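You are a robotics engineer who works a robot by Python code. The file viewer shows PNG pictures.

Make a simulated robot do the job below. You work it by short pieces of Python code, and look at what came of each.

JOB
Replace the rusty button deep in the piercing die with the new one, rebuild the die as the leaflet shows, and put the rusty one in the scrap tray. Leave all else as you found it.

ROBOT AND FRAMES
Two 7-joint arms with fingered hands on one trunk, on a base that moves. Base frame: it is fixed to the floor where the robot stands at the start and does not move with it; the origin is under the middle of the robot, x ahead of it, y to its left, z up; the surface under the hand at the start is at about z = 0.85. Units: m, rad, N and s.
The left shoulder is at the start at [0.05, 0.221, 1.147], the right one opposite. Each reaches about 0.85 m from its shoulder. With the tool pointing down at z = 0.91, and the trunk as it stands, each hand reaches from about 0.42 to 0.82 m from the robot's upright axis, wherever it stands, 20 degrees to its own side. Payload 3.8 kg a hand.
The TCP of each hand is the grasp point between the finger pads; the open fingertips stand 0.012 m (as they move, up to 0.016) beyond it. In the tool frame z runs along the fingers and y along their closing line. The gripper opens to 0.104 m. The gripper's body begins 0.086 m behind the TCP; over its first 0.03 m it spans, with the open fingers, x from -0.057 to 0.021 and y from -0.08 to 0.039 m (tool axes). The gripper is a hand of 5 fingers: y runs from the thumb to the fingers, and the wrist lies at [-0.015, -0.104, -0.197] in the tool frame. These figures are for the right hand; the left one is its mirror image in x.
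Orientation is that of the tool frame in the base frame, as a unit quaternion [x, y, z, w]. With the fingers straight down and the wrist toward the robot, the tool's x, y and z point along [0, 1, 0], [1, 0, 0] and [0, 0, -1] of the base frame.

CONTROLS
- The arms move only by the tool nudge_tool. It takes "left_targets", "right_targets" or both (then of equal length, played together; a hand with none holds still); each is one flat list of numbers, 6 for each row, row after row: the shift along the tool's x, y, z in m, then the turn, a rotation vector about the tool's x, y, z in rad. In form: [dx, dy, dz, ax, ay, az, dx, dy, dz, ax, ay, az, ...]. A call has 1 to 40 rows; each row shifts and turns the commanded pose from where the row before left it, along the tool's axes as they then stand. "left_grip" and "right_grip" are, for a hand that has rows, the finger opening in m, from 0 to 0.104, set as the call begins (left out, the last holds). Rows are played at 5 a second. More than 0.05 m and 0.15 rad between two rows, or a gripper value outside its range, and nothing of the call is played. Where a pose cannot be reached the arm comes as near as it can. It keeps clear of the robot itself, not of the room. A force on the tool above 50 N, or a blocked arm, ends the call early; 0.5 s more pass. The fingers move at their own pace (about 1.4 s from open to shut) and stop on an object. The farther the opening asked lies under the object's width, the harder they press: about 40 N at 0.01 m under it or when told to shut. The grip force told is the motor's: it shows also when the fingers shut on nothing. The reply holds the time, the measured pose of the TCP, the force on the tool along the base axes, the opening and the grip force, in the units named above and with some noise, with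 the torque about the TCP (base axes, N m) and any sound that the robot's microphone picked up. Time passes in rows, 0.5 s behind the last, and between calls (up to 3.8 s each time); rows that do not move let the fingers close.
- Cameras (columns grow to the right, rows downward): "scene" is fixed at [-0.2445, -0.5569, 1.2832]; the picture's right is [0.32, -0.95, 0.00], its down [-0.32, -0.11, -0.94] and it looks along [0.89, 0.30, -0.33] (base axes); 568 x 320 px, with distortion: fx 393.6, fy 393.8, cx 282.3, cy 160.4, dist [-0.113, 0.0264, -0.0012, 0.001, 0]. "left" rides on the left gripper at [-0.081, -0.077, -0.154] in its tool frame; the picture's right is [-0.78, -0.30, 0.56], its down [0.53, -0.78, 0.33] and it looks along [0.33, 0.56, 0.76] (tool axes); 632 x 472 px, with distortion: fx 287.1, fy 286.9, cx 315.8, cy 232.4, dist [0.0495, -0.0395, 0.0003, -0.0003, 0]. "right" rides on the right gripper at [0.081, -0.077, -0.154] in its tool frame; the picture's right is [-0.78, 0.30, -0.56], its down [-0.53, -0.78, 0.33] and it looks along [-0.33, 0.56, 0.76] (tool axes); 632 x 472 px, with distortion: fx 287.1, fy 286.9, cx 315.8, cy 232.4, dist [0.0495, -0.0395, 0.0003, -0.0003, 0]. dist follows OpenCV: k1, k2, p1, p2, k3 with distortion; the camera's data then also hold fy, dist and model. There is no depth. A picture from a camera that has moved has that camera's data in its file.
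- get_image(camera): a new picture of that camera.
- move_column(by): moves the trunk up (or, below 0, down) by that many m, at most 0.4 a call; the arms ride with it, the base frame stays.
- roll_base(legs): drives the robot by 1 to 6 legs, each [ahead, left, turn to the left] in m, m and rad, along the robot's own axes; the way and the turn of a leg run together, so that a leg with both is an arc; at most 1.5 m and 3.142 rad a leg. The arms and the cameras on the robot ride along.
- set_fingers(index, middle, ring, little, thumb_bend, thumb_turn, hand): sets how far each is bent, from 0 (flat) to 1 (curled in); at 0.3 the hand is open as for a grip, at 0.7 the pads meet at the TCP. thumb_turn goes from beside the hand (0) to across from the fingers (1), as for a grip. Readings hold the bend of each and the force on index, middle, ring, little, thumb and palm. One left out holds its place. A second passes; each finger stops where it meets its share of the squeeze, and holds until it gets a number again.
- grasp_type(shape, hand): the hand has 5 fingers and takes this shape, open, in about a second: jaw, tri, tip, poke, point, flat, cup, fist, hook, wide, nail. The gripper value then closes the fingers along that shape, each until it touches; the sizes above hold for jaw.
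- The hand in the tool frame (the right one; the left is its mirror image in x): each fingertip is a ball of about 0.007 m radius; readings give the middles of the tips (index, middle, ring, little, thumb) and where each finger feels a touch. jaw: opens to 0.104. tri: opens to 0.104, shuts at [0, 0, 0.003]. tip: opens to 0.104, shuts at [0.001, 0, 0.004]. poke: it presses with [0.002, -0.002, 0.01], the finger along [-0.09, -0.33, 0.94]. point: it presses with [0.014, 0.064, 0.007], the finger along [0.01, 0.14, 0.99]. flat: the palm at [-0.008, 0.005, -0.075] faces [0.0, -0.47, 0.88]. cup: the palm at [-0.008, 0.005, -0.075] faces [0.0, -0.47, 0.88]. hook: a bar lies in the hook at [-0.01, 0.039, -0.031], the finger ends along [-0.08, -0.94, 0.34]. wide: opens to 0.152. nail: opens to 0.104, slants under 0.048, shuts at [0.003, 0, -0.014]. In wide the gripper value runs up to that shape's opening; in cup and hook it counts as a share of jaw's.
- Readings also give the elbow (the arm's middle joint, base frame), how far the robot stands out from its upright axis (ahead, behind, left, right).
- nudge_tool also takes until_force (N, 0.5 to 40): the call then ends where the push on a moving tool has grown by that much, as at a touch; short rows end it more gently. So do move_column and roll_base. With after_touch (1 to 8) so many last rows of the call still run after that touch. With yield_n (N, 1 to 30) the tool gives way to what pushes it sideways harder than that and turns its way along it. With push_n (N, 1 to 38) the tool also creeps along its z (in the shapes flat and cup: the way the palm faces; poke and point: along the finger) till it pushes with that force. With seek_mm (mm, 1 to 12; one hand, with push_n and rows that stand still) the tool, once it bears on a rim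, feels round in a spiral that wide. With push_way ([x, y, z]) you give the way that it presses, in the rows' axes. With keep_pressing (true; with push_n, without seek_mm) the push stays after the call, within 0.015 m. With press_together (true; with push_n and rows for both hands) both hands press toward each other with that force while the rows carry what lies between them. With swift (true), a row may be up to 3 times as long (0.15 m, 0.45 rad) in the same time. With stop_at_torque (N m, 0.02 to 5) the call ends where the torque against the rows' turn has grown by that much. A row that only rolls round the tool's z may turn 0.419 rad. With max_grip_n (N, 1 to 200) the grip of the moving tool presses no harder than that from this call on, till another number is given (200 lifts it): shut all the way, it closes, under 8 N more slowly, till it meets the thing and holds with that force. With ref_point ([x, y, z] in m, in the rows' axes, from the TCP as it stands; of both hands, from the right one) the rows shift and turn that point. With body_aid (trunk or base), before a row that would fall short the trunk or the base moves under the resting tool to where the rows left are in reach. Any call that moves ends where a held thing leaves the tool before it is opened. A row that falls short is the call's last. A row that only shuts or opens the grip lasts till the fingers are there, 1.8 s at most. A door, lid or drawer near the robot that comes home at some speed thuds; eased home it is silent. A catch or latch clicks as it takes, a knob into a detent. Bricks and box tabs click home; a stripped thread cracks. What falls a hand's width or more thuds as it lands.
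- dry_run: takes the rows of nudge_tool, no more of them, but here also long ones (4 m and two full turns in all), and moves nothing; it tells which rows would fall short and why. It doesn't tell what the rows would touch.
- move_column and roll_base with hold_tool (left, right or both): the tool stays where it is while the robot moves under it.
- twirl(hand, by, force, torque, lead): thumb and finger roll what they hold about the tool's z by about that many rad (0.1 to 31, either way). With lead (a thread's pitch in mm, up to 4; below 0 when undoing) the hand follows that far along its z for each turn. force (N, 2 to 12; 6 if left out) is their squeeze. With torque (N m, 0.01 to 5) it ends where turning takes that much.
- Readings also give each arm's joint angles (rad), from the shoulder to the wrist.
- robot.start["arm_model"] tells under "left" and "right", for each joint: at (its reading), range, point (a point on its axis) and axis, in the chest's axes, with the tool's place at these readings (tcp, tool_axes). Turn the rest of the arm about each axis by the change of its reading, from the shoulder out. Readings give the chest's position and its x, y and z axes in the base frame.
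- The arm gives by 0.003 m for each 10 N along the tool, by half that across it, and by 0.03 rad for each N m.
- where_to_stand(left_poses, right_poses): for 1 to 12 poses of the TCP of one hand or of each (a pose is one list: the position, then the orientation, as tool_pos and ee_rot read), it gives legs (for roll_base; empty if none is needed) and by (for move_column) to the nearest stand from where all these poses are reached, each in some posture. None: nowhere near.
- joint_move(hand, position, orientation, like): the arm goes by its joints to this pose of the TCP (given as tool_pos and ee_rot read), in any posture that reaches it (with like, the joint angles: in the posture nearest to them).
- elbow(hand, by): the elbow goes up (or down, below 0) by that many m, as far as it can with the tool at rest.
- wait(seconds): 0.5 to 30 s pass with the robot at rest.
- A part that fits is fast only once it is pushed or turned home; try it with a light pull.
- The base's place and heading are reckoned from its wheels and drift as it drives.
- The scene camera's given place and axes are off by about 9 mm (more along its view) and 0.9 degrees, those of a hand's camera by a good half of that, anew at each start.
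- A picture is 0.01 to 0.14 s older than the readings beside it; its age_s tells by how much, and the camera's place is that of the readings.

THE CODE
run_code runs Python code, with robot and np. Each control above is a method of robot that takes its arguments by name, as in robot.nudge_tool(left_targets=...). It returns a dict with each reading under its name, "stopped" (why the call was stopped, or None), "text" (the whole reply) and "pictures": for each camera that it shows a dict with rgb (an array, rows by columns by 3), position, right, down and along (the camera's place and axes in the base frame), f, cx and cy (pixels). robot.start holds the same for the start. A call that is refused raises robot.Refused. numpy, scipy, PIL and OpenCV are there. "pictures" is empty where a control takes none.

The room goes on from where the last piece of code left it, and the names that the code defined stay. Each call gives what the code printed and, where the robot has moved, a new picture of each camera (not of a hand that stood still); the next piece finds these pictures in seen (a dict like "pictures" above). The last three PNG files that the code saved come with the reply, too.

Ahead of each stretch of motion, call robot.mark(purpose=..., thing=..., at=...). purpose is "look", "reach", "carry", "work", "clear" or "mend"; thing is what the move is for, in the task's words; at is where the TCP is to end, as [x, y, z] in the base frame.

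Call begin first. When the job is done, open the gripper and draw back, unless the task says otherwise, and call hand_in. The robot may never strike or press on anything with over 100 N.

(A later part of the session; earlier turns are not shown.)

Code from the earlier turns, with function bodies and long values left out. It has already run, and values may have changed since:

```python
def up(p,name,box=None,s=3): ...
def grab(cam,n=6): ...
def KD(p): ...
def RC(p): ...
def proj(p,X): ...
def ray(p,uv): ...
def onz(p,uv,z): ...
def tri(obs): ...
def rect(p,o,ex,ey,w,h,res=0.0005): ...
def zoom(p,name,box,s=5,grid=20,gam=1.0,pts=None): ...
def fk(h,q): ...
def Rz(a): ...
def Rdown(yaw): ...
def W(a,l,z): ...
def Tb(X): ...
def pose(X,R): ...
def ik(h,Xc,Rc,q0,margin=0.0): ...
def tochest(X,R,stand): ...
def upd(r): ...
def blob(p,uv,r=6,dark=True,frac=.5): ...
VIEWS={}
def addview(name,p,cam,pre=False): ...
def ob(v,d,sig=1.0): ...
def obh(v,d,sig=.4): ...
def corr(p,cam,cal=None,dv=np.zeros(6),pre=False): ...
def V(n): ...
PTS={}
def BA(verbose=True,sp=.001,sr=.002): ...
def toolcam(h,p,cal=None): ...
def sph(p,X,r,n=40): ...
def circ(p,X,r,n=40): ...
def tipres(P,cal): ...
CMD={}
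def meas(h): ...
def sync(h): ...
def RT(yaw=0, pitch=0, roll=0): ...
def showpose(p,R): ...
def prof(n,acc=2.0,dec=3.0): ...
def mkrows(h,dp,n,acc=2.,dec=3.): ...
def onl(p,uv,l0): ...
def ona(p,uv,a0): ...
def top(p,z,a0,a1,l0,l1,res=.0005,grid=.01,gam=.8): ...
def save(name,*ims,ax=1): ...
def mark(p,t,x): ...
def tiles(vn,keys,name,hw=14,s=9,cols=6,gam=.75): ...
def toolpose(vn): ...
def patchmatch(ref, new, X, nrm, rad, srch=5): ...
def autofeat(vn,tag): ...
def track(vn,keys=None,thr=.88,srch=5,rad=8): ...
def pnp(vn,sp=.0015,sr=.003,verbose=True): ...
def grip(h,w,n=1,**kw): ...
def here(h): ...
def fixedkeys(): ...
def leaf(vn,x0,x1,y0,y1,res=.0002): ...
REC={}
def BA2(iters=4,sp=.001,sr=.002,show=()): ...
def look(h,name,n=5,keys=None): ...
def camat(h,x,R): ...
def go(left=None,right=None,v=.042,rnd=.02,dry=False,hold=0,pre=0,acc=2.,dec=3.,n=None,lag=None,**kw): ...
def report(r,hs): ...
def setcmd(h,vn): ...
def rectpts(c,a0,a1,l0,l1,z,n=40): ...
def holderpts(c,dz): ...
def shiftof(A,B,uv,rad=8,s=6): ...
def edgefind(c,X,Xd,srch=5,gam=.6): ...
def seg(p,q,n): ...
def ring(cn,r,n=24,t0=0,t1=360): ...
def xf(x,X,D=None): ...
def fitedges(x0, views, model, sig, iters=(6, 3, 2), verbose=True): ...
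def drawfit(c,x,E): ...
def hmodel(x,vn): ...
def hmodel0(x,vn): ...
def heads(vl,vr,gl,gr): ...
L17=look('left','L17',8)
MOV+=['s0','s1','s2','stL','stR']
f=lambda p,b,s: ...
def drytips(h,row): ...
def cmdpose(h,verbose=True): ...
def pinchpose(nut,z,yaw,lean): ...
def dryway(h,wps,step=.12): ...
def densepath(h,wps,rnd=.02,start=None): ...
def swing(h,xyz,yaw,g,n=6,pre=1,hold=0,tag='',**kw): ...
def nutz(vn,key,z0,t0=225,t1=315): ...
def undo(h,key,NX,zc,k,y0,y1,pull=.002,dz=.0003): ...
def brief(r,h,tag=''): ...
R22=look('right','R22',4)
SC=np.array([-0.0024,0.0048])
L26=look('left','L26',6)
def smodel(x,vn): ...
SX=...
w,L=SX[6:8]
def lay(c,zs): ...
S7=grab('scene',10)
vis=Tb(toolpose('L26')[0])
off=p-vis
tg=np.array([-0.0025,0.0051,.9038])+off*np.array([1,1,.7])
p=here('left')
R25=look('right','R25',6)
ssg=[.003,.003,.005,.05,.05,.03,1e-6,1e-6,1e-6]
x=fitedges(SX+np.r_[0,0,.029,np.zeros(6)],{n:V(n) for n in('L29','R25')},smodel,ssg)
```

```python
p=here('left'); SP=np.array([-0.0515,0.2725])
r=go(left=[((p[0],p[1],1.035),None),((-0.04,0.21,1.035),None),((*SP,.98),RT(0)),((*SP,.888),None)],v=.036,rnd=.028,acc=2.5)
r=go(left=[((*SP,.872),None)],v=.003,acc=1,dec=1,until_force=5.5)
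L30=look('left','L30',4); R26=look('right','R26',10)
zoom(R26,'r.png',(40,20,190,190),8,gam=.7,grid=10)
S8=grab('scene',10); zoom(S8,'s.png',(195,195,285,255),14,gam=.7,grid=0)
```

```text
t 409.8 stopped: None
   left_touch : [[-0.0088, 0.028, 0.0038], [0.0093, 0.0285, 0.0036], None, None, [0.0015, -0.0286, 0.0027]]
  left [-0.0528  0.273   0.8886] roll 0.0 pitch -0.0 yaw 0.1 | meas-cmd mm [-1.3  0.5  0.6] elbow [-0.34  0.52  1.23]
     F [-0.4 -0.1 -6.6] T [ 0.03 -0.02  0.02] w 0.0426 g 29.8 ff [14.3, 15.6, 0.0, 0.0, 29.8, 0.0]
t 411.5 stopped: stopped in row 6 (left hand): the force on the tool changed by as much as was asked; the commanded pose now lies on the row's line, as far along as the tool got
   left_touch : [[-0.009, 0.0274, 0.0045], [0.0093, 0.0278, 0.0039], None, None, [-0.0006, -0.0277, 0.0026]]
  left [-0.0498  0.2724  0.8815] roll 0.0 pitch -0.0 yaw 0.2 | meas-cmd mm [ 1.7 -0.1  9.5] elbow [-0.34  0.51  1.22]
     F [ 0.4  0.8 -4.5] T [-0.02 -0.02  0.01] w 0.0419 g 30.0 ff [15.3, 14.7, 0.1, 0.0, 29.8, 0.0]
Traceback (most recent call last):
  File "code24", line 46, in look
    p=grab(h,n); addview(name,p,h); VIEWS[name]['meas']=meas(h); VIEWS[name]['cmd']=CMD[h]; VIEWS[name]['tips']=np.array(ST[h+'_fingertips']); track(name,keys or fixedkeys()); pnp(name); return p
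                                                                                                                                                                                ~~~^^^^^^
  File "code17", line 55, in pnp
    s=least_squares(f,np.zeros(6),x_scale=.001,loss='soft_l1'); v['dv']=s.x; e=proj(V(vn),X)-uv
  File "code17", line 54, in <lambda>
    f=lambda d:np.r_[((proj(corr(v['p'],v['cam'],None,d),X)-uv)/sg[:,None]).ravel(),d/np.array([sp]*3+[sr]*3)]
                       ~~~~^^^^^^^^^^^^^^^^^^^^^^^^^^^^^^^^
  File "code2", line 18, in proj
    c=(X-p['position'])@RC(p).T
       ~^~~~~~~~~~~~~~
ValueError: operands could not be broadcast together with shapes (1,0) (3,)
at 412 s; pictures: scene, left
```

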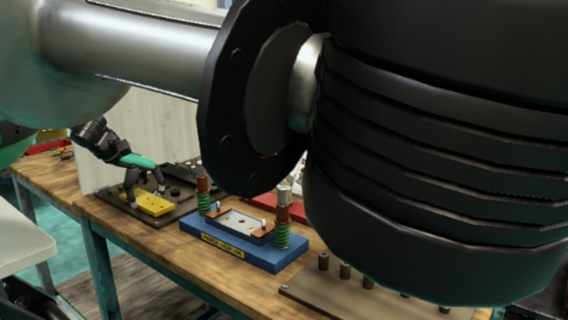

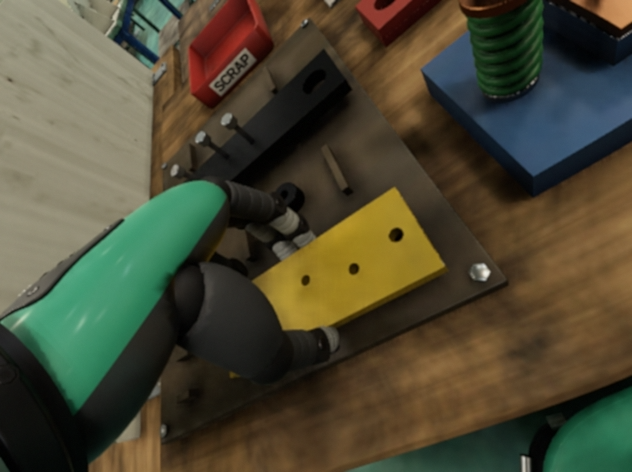

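```python
_pnp=pnp
def pnp(vn,**k):
    if len([q for q in VIEWS[vn]['obs'] if q in PTS])==0: print(vn,'no landmarks',showpose(*toolpose(vn))); return
    _pnp(vn,**k)
L30=VIEWS['L30']['p']; pnp('L30')
R26=look('right','R26',10)
zoom(R26,'r.png',(40,20,190,190),8,gam=.8,grid=10)
S8=grab('scene',10); zoom(S8,'s.png',(195,195,285,255),14,gam=.8,grid=0)
```

```text
L30 no landmarks [-0.0516  0.2715  0.8806] roll -0.1 pitch 0.0 yaw 0.2
R26 n 40 rms 0.34 dv [ 0.3  0.6  0.5 -0.2 -0.4 -0.1] tool [ 0.0022 -0.289   1.088 ] roll -0.1 pitch -0.1 yaw 35.0
at 412 s; pictures: r.png, s.png
```

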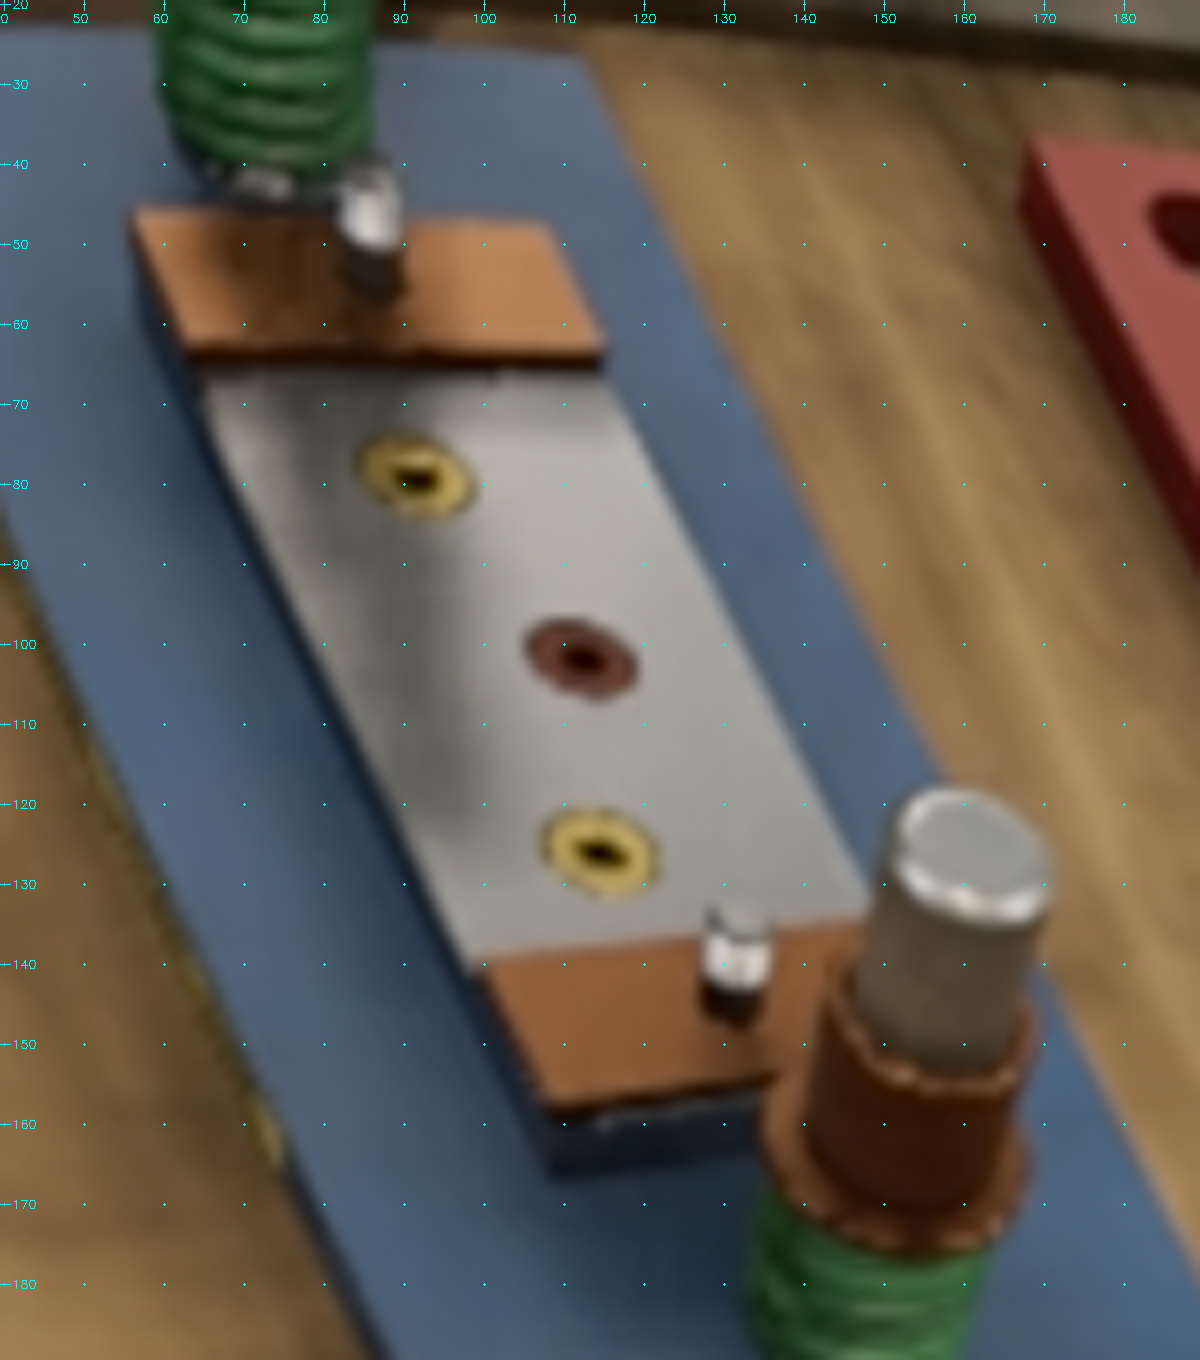

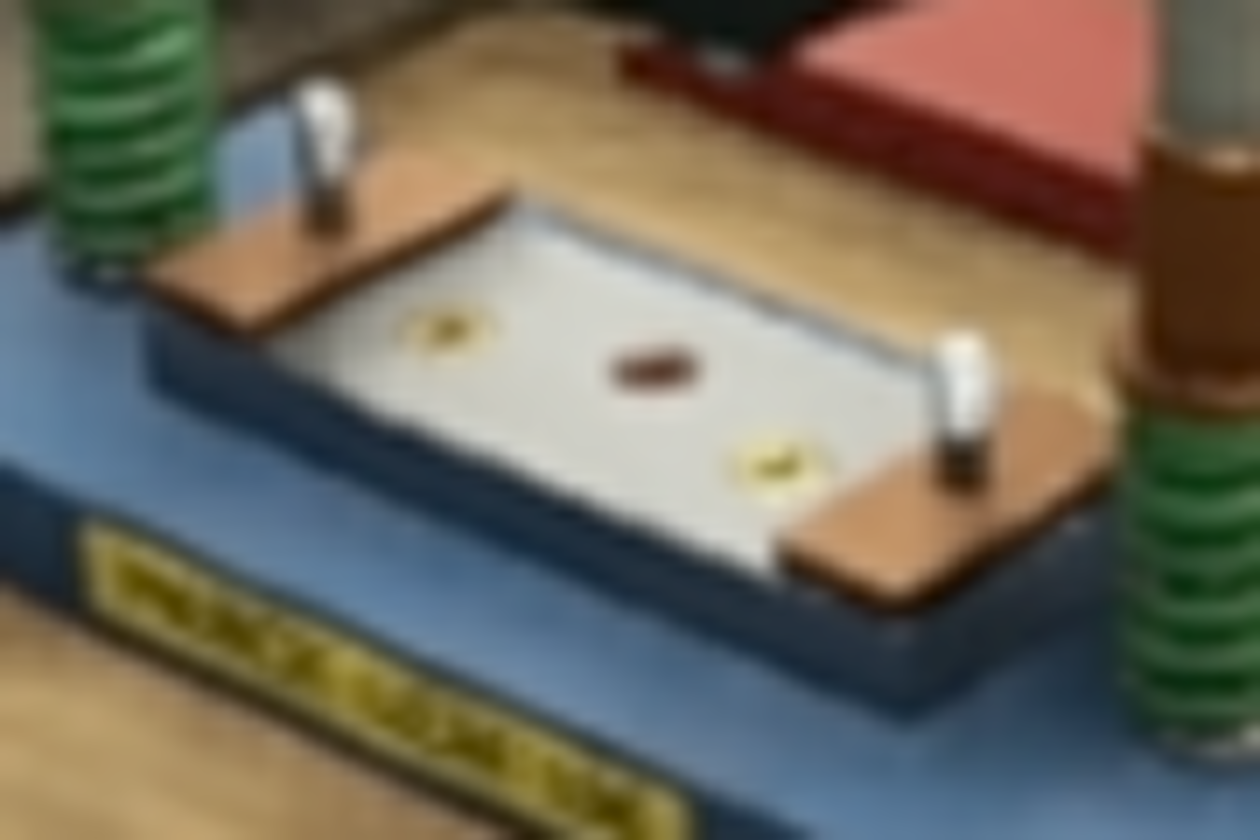

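```python
c=V('R26')
BU=[blob(R26,u,5) for u in((91.5,79.3),(112.3,102),(114.3,126))]; print(BU)
for z in(.889,.891,.893): print(z,[Tb(x) for x in onz(c,BU,z)])
for z in(.893,.895,.897): print('guide',z,[Tb(x) for x in onz(c,[(56,45.3),(107.5,47.3),(115,62.5),(63,62.5),(100,139),(108.5,157.7)],z)])
print('block bottom corner',Tb(onz(c,(108.5,167),.8745)[0]))
R22c=V('R22'); zoom(R22,'r.png',(340,370,400,420),14,gam=.7,grid=10,pts=np.vstack([circ(R22c,PTS['btn']+[0,0,dz],.0072,24) for dz in(0,-.016)]))
print(Tb(PTS['btn']))
zoom(L30,'l.png',(410,0,632,200),5,gam=.6,grid=20,pts=proj(V('L30'),[W(a,.0815,z) for a in(-.031,.025) for z in(.8745,.891,.895)]+[PTS['blueNL'],PTS['blueFL']]))
```

```text
[array([91.2993, 79.643 ]), array([112.4535, 101.976 ]), array([114.6963, 126.3041])]
0.889 [array([-0.0079,  0.0381,  0.889 ]), array([0.0028, 0.0057, 0.889 ]), array([-0.0075, -0.0278,  0.889 ])]
0.891 [array([-0.0085,  0.0364,  0.891 ]), array([0.0022, 0.0042, 0.891 ]), array([-0.0081, -0.0292,  0.891 ])]
0.893 [array([-0.0091,  0.0347,  0.893 ]), array([0.0016, 0.0026, 0.893 ]), array([-0.0087, -0.0305,  0.893 ])]
guide 0.893 [array([-0.029 ,  0.0843,  0.893 ]), array([0.0261, 0.0841, 0.893 ]), array([0.0261, 0.0606, 0.893 ]), array([-0.0296,  0.0592,  0.893 ]), array([-0.029 , -0.0451,  0.893 ]), array([-0.0298, -0.0695,  0.893 ])]
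guide 0.895 [array([-0.0295,  0.0823,  0.895 ]), array([0.0253, 0.0821, 0.895 ]), array([0.0254, 0.0588, 0.895 ]), array([-0.03  ,  0.0573,  0.895 ]), array([-0.0295, -0.0464,  0.895 ]), array([-0.0302, -0.0706,  0.895 ])]
guide 0.897 [array([-0.0299,  0.0803,  0.897 ]), array([0.0246, 0.0801, 0.897 ]), array([0.0246, 0.0569, 0.897 ]), array([-0.0305,  0.0555,  0.897 ]), array([-0.0299, -0.0477,  0.897 ]), array([-0.0307, -0.0718,  0.897 ])]
block bottom corner [-0.03   -0.0709  0.8745]
[ 0.0619 -0.3089  0.8772]
at 412 s; pictures: r.png, l.png
```

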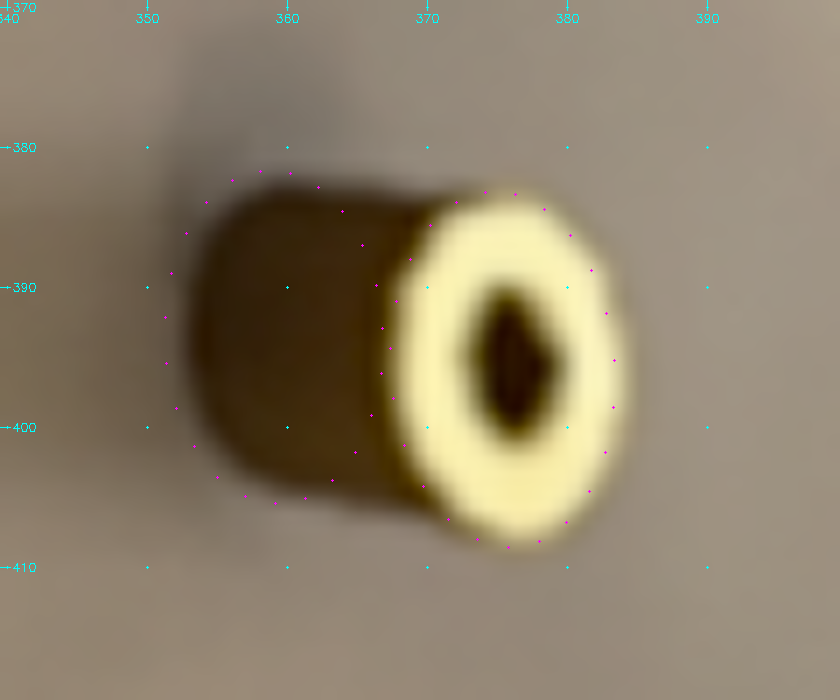

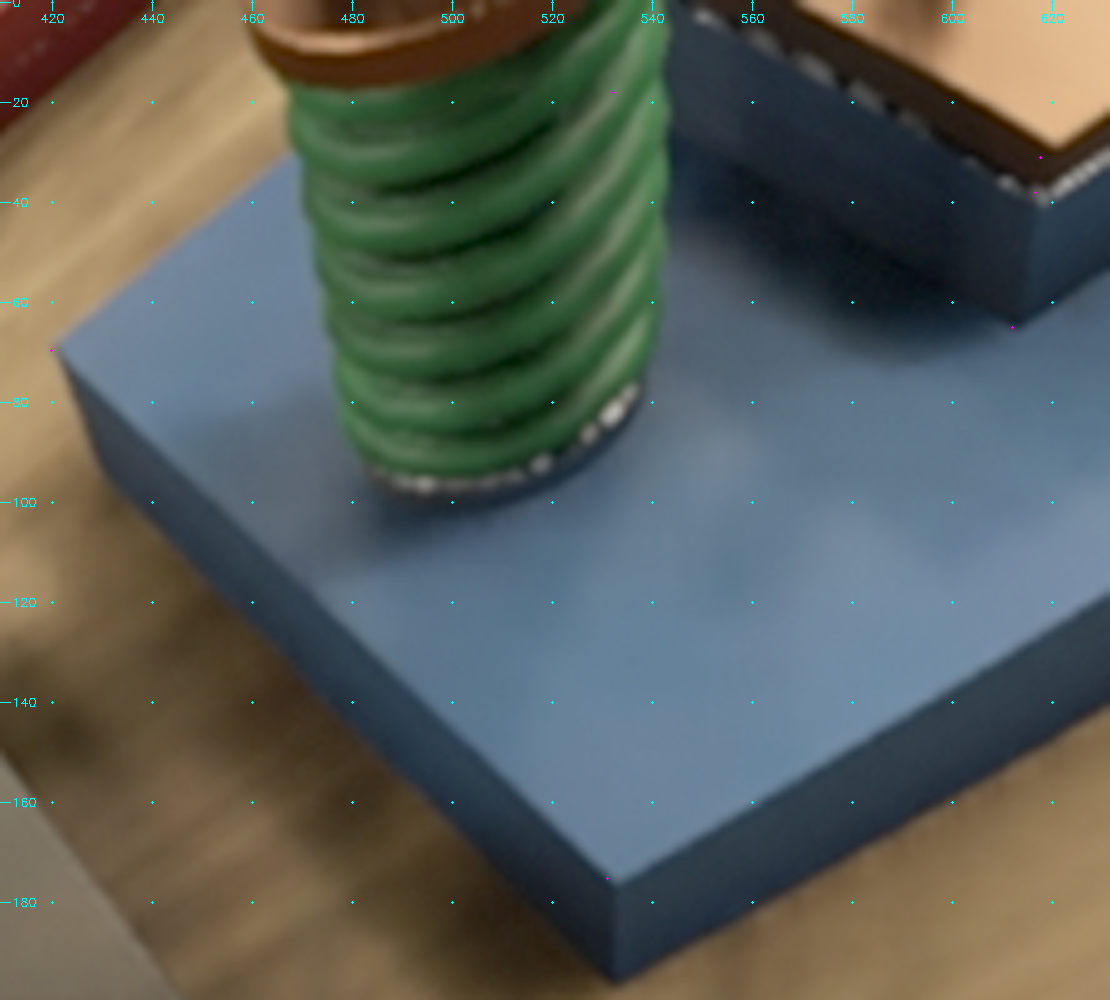

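```python
REC['strip_drop']=dict(vis=toolpose('L30'),meas=meas('left'))
CMD['left']=cmdpose('left'); p=here('left')
mark('reach','die block',(*SC,.888))
r=go(left=[((p[0],p[1],.95),None),((-0.03,0.2,1.04),None),((-0.003,0.03,1.04),RT(0)),((-0.003,0.0053,.99),None),((-0.003,0.0053,.915),None)],pre=1,rnd=.025,left_grip=0.07)
L31=look('left','L31',8); R27=look('right','R27',6)
zoom(L31,'l.png',(250,180,480,360),6,gam=.7,grid=10)
```

```text
left cmd [-0.0516  0.2728  0.88  ] roll 0.0 pitch 0.0 yaw 0.0 | meas [-0.0498  0.2724  0.8815] roll 0.0 pitch -0.0 yaw 0.2 [1.     0.9997 1.    ]
t 415.9 stopped: None
  left [-0.002   0.0046  0.9139] roll -0.1 pitch 0.1 yaw 0.2 | meas-cmd mm [ 1.  -0.7 -1.1] elbow [-0.2   0.33  1.17]
     F [0.8 0.7 0.2] T [-0.01 -0.01 -0.01] w 0.0712 g 0.1 ff [0.0, 0.0, 0.0, 0.0, 0.0, 0.0]
L31 n 14 rms 0.18 dv [-0.4 -0.1 -0.5 -0.6 -0.2  1.4] tool [-0.0024  0.0045  0.9143] roll -0.0 pitch 0.1 yaw 0.2
R27 n 37 rms 0.30 dv [-0.2 -1.5  0.8 -0.9 -1.3  0.7] tool [ 0.0018 -0.2893  1.0884] roll -0.1 pitch -0.0 yaw 35.0
at 416 s; pictures: scene, left, l.png
```

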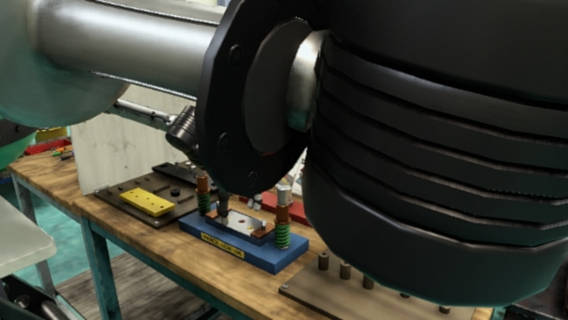

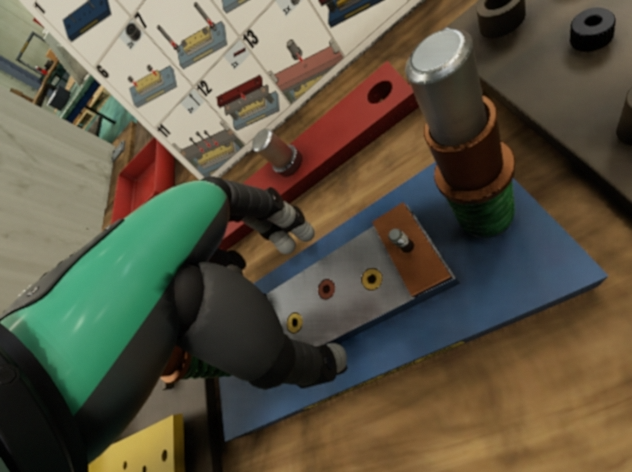

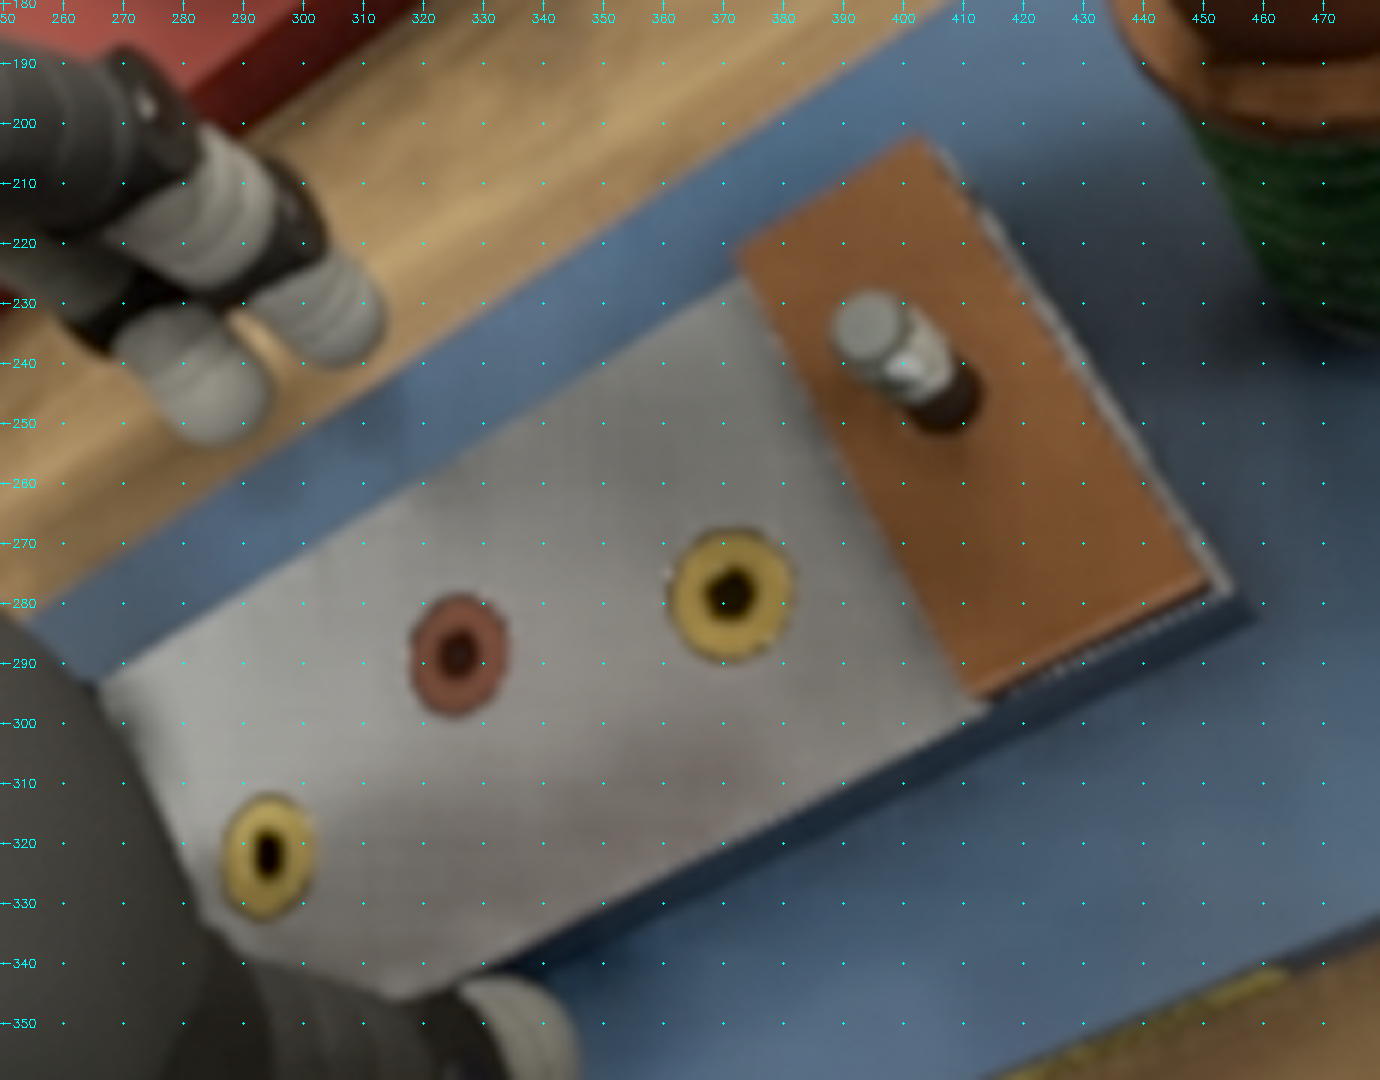

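```python
BL=[blob(L31,u,7) for u in((294.2,322),(325.8,288.5),(371.3,278.3))]
ob('L31',dict(b0=BL[0],b1=BL[1],b2=BL[2],stR=(394.5,234.3)),.4); ob('R26',dict(b0=BU[0],b1=BU[1],b2=BU[2]),.4); MOV+=['b0','b1','b2']
BA2(show=['b0','b1','b2','stL','stR','pilL','pilR','btn'])
for k in('b0','b1','b2'):
    b=Tb(PTS[k]); fitedges([*b,0,0,0,.007],{'L31':V('L31')},lambda x,v:[ring((0,0,0),x[6],30)],[.002,.002,1e-6,1e-6,1e-6,1e-6,.002],iters=(2,1.5))
def bmodel(x,vn):
    w,L,t=x[6:9]
    if vn[0]=='L': return [seg((w,-.048,0),(w,-.018,0),8),seg((w,.02,0),(w,.04,0),4),seg((-w,-.05,0),(-w,-.02,0),8),seg((-w,-.072,-t),(-w,-.025,-t),10),seg((-w+.003,-L,0),(w-.003,-L,0),8)]
    return [seg((w,-.045,0),(w,-.02,0),6),seg((w,.02,0),(w,.045,0),6),seg((-w,-.05,0),(-w,-.02,0),8),seg((-w,-.07,-t),(-w,-.02,-t),8),seg((-w+.002,-L,-t),(-.008,-L,-t),5)]
BX=fitedges([*SC,.8905,0,0,0,.028,.077,.016],{n:V(n) for n in('L31','R26')},bmodel,[.003,.003,.001,.001,.001,.02,.002,.002,.001],iters=(3,2))
print(showpose(*toolpose('L31')))
p=here('left'); off=p-Tb(toolpose('L31')[0]); print(off)
r=go(left=[(np.array([BX[0]+.0003,BX[1]+.0003,.8885])+off*.7,RT(0))],v=.006,acc=1,dec=2,until_force=4,left_grip=0.066)
L32=look('left','L32',4)
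```

```text
left [ 5.4 -0.7  4.4 -2.5 -2.4 -3.1] [0.4 0.3 0.5 0.8 0.8 0.8]
right [ 3.5  2.3 -7.1  3.5 -1.4  1.9] [0.4 0.3 0.5 0.8 0.8 0.8]
R24 38 rms 0.22 [-0.1  0.3 -0.4  0.7 -0.9  0.4]
L27 13 rms 0.15 [ 0.6  0.1 -0.  -0.5  0.3 -0.4]
L28 13 rms 0.18 [ 0.6  0.3  0.  -0.  -0.1 -0.6]
L29 18 rms 0.14 [-0.4  0.1 -0.3  1.2 -0.5  1. ]
R25 38 rms 0.21 [ 0.3  0.2  0.5 -0.9 -0.3  0. ]
R26 41 rms 19.24 [ 0.1  0.3  0.6 -0.9  0.4 -0.3]
L31 17 rms 35.06 [-0.5 -0.1 -0.4 -0.9  0.6  1.5]
R27 37 rms 0.21 [-0.4 -1.4  0.9 -1.  -0.8  0.7]
b0 [0.0817 0.12   0.8478] [0.3 0.3 0.6]
b1 [ 0.2112 -0.047   0.8493] [0.5 0.4 0.8]
b2 [ 0.0844 -0.0309  0.8486] [0.3 0.3 0.6]
stL [-0.0028  0.0688  0.9171] [0.4 0.4 0.7]
stR [-0.003  -0.0592  0.9168] [0.4 0.4 0.7]
pilL [-0.003   0.1149  0.9977] [0.3 0.3 0.6]
pilR [-0.0025 -0.1042  0.998 ] [0.4 0.4 0.7]
btn [ 0.0617 -0.309   0.877 ] [0.5 0.4 0.9]
fit pos [0.0818 0.1184 0.8478] rot deg [-0.  0.  0.] extra [0.0071] | n 3 med 0.14 out 0 sd [1.5 1.1 0.  0.  0.  0.  1.4]
fit pos [ 0.2117 -0.0469  0.8493] rot deg [ 0.  0. -0.] extra [0.0083] | n 9 med 0.14 out 0 sd [0.4 0.3 0.  0.  0.  0.  0.3]
fit pos [ 0.084  -0.031   0.8486] rot deg [-0.  0. -0.] extra [0.0079] | n 9 med 0.3 out 1 sd [0.8 1.  0.  0.  0.  0.  0.6]
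fit pos [-0.0029  0.0046  0.8896] rot deg [-0.    0.    0.09] extra [0.0282 0.0771 0.0145] | n 69 med 0.08 out 0 sd [0.2 1.7 0.6 1.  1.  2.1 0.1 1.7 0.4]
[-0.0024  0.0045  0.9142] roll -0.0 pitch 0.0 yaw 0.2
[-0.0006  0.0008  0.0008]
t 417.5 stopped: None
  left [-0.0043  0.004   0.8896] roll 0.3 pitch 0.0 yaw 0.2 | meas-cmd mm [-1.3 -1.5  0.5] elbow [-0.19  0.33  1.17]
     F [ 0.3  0.7 -0.4] T [-0.02  0.03 -0.04] w 0.0665 g 0.0 ff [0.1, 0.0, 0.0, 0.1, 0.1, 0.1]
L32 n 12 rms 0.15 dv [-0.9 -0.5 -0.4  0.8 -0.6 -0.5] tool [-0.0026  0.0042  0.8893] roll 0.1 pitch 0.1 yaw 0.3
at 418 s; pictures: scene, left
```

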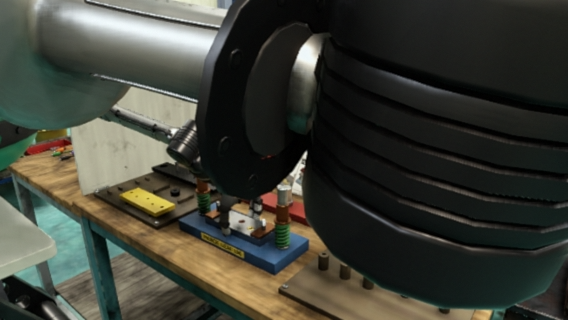

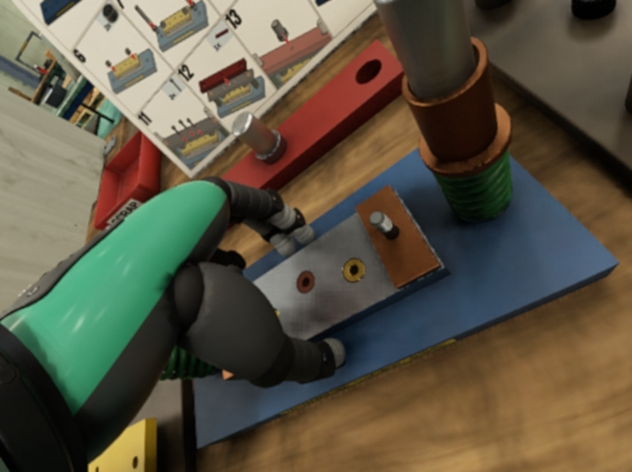

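```python
for k in('b0','b1','b2'):
    MOV.remove(k); VIEWS['L31']['obs'].pop(k,None); VIEWS['R26']['obs'].pop(k,None)
ob('L31',dict(B0=BL[0],B1=BL[1],B2=BL[2]),.4); ob('R26',dict(B0=BU[0],B1=BU[1],B2=BU[2]),.4); MOV+=['B0','B1','B2']
BA2(show=['B0','B1','B2','stL','stR'])
for k in('B0','B1','B2'):
    b=Tb(PTS[k]); fitedges([*b,0,0,0,.007],{'L31':V('L31')},lambda x,v:[ring((0,0,0),x[6],30)],[.002,.002,1e-6,1e-6,1e-6,1e-6,.002],iters=(2,1.5))
p=here('left')
mark('work','die block',(*SC,.90))
r=go(left=[(p+[0,.0004,-.0016],None)],n=1,hold=5,left_grip=0.0,max_grip_n=36)
L33=look('left','L33',4); REC['block_pick']=dict(vis=toolpose('L33'),cmd=CMD['left'],meas=meas('left'))
p=here('left')
r=go(left=[(p+[0,0,.010],None)],v=.002,acc=1,dec=1,until_force=18,hold=2)
L34=look('left','L34',6); R28=look('right','R28',6); S9=grab('scene',8)
zoom(L34,'l.png',(250,170,480,360),6,gam=.7,grid=0)
zoom(S9,'s.png',(195,185,285,255),12,gam=.7,grid=0)
```

```text
left [ 5.4 -0.8  4.3 -2.5 -2.5 -3. ] [0.4 0.3 0.5 0.8 0.7 0.8]
right [ 3.5  2.3 -7.1  3.6 -1.4  2. ] [0.4 0.3 0.5 0.8 0.8 0.8]
L27 13 rms 0.14 [ 0.6  0.1 -0.  -0.5  0.3 -0.4]
L28 13 rms 0.16 [ 0.6  0.3  0.  -0.  -0.1 -0.6]
L29 18 rms 0.14 [-0.4  0.2 -0.3  1.2 -0.5  1. ]
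R25 38 rms 0.20 [ 0.3  0.2  0.5 -0.9 -0.3  0. ]
R26 41 rms 0.25 [ 0.   0.4  0.6 -0.9  0.4 -0.3]
L31 17 rms 0.12 [-0.5 -0.2 -0.4 -1.   0.7  1.5]
R27 37 rms 0.20 [-0.4 -1.4  0.9 -1.1 -0.8  0.7]
L32 12 rms 0.14 [-0.8 -0.5 -0.4  0.8 -0.8 -0.5]
B0 [-0.0083  0.0376  0.8899] [1.5 1.5 2.5]
B1 [0.0021 0.0049 0.8898] [1.1 0.9 1.8]
B2 [-0.0082 -0.0289  0.8904] [0.8 0.5 1.5]
stL [-0.0028  0.0688  0.9172] [0.4 0.4 0.7]
stR [-0.003  -0.0592  0.9169] [0.4 0.4 0.7]
fit pos [-0.0079  0.0384  0.8899] rot deg [-0. -0.  0.] extra [0.0076] | n 27 med 0.13 out 0 sd [0.1 0.1 0.  0.  0.  0.  0.1]
fit pos [0.0021 0.0049 0.8898] rot deg [-0. -0.  0.] extra [0.0073] | n 30 med 0.12 out 0 sd [0.1 0.1 0.  0.  0.  0.  0.1]
fit pos [-0.0078 -0.0283  0.8904] rot deg [-0.  0. -0.] extra [0.0072] | n 24 med 0.18 out 1 sd [0.1 0.1 0.  0.  0.  0.  0.1]
t 419.2 stopped: None
   left_mean force : [-0.51  0.12  0.01]
   left_touch : [[-0.0082, 0.0281, 0.0043], [0.0088, 0.0281, 0.0035], None, None, [-0.0003, -0.0282, 0.0032]]
  left [-0.0048  0.0057  0.8867] roll 0.0 pitch -0.0 yaw 0.1 | meas-cmd mm [-1.7 -0.2 -0.8] elbow [-0.2   0.33  1.16]
     F [-2.2 -0.3 -1.1] T [-0.02  0.06 -0.02] w 0.0414 g 35.8 ff [17.4, 17.9, 0.0, 0.0, 36.4, 0.0]
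L33 n 12 rms 0.12 dv [-0.1 -0.6 -0.8  0.7  0.3  0.8] tool [-0.0032  0.0047  0.8874] roll 0.0 pitch 0.0 yaw 0.2
t 420.9 stopped: None
   left_mean force : [ -1.57   0.09 -11.31]
   left_touch : [[-0.0092, 0.0282, 0.0044], [0.0089, 0.0278, 0.0035], None, None, [-0.0003, -0.028, 0.0037]]
  left [-0.0032  0.0042  0.8917] roll 0.1 pitch -0.1 yaw 0.1 | meas-cmd mm [-0.1 -1.7 -5.8] elbow [-0.2   0.33  1.17]
     F [ -2.3   0.8 -12.8] T [ 0.05  0.02 -0.01] w 0.0402 g 35.7 ff [16.4, 17.4, 0.1, 0.1, 35.6, 0.1]
L34 n 13 rms 0.14 dv [ 0.7 -1.   0.4 -0.1  0.7 -1.6] tool [-0.0028  0.0048  0.8939] roll 0.1 pitch -0.0 yaw 0.2
R28 n 37 rms 0.19 dv [ 0.6 -2.1 -0.6 -1.1 -0.5 -0.1] tool [ 0.0023 -0.2891  1.0879] roll -0.1 pitch -0.0 yaw 35.0
at 421 s; pictures: scene, left, l.png, s.png
```

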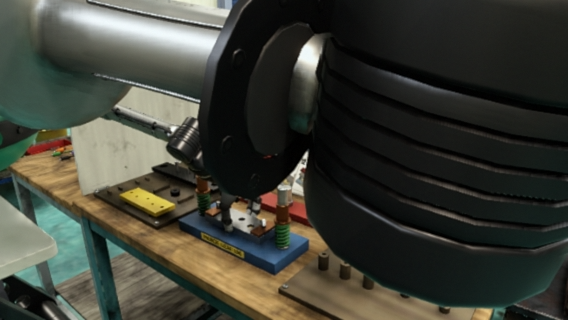

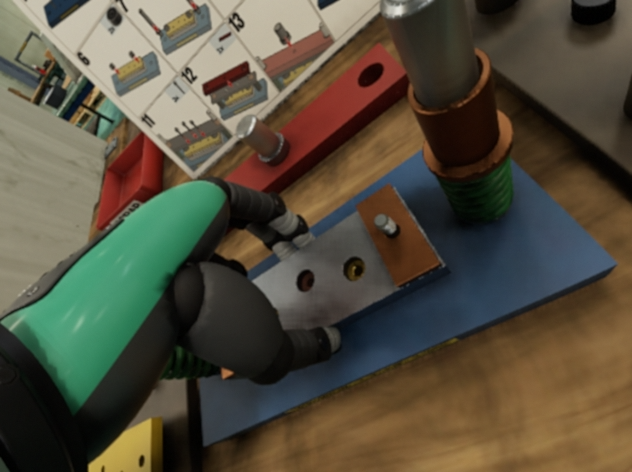

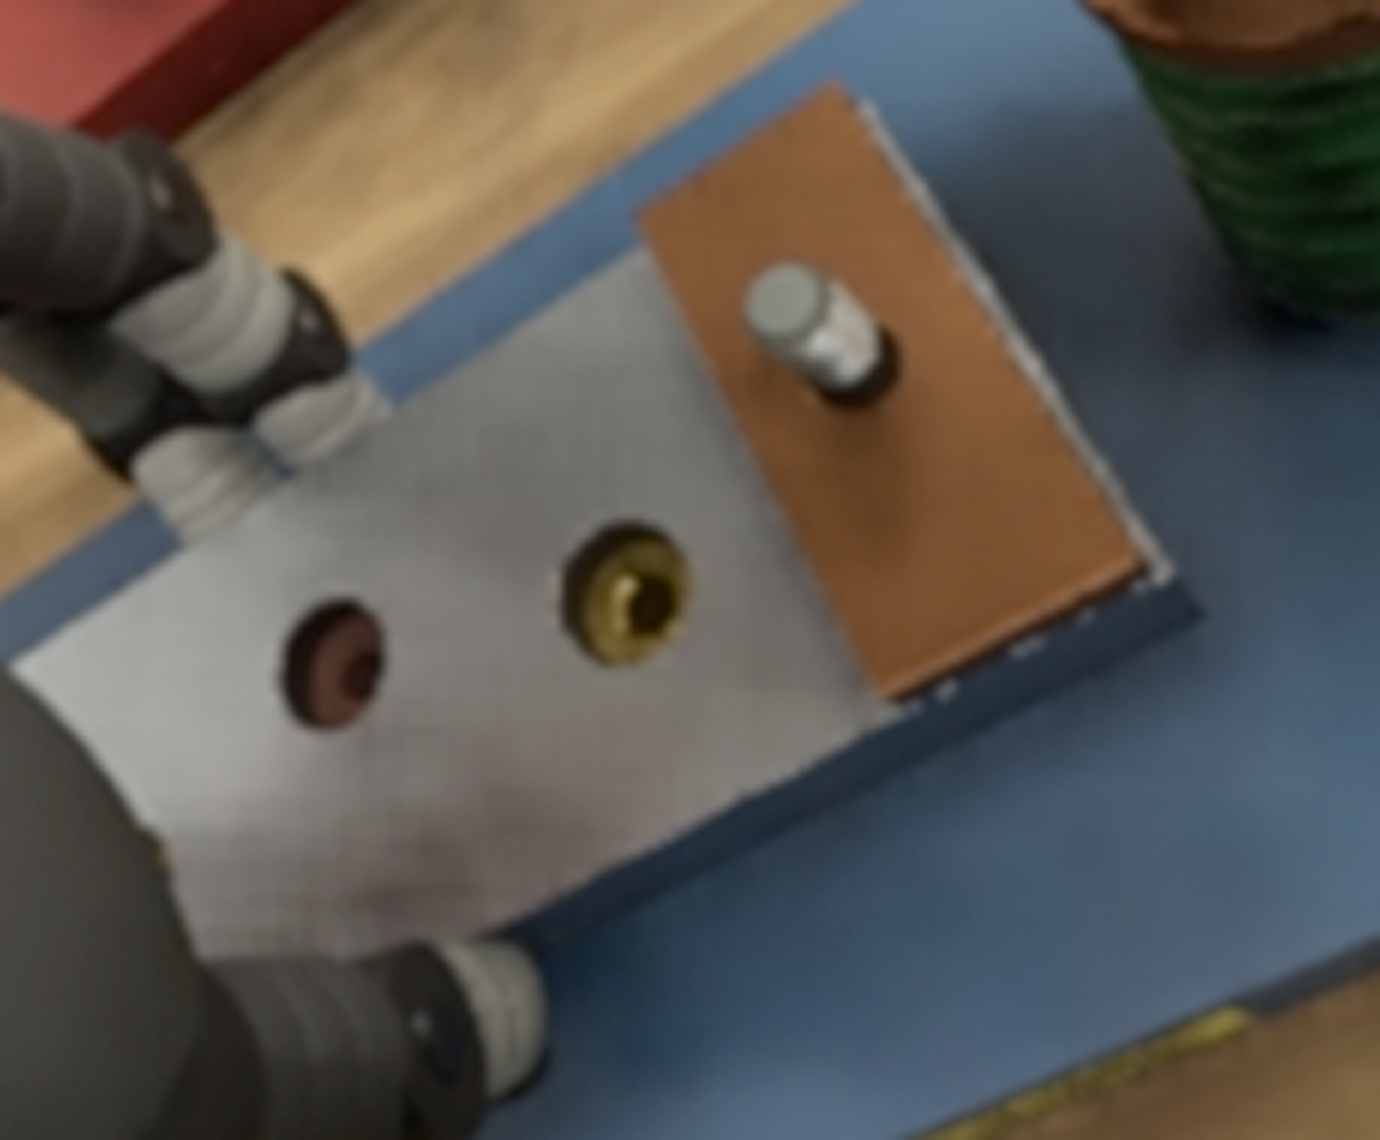

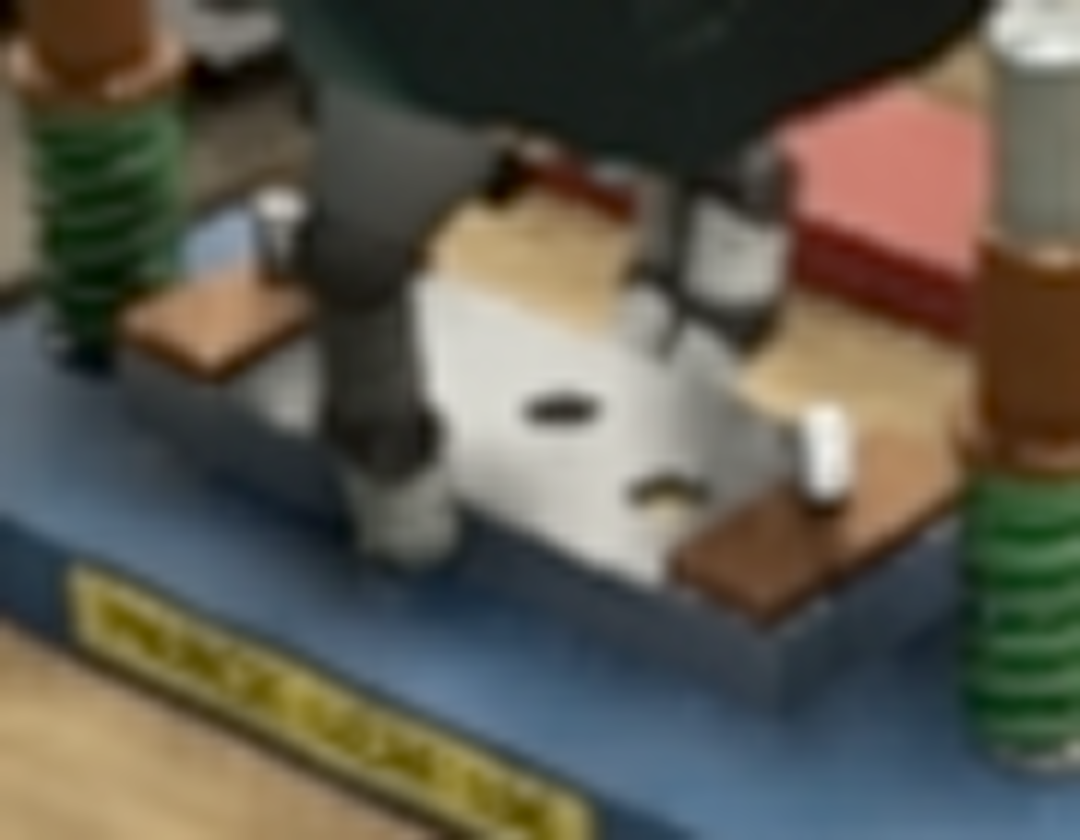

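```python
zoom(R28,'r.png',(50,30,170,170),8,gam=.7,grid=0)
bsg=[.003,.003,.005,.05,.05,.03,1e-6,1e-6,1e-6]
x=fitedges(BX+np.r_[0,0,.005,np.zeros(6)],{n:V(n) for n in('L34','R28')},bmodel,bsg)
zoom(L34,'l.png',(255,280,315,340),12,gam=.7,grid=0,pts=circ(V('L34'),PTS['B0']+[0,0,x[2]-BX[2]],.0073,30))
```

```text
fit pos [-0.0028  0.0045  0.8952] rot deg [ 0.56  0.21 -0.15] extra [0.0282 0.0771 0.0145] | n 68 med 0.21 out 0 sd [0.3 0.1 0.6 9.8 6.4 4.9 0.  0.  0. ]
at 421 s; pictures: r.png, l.png
```

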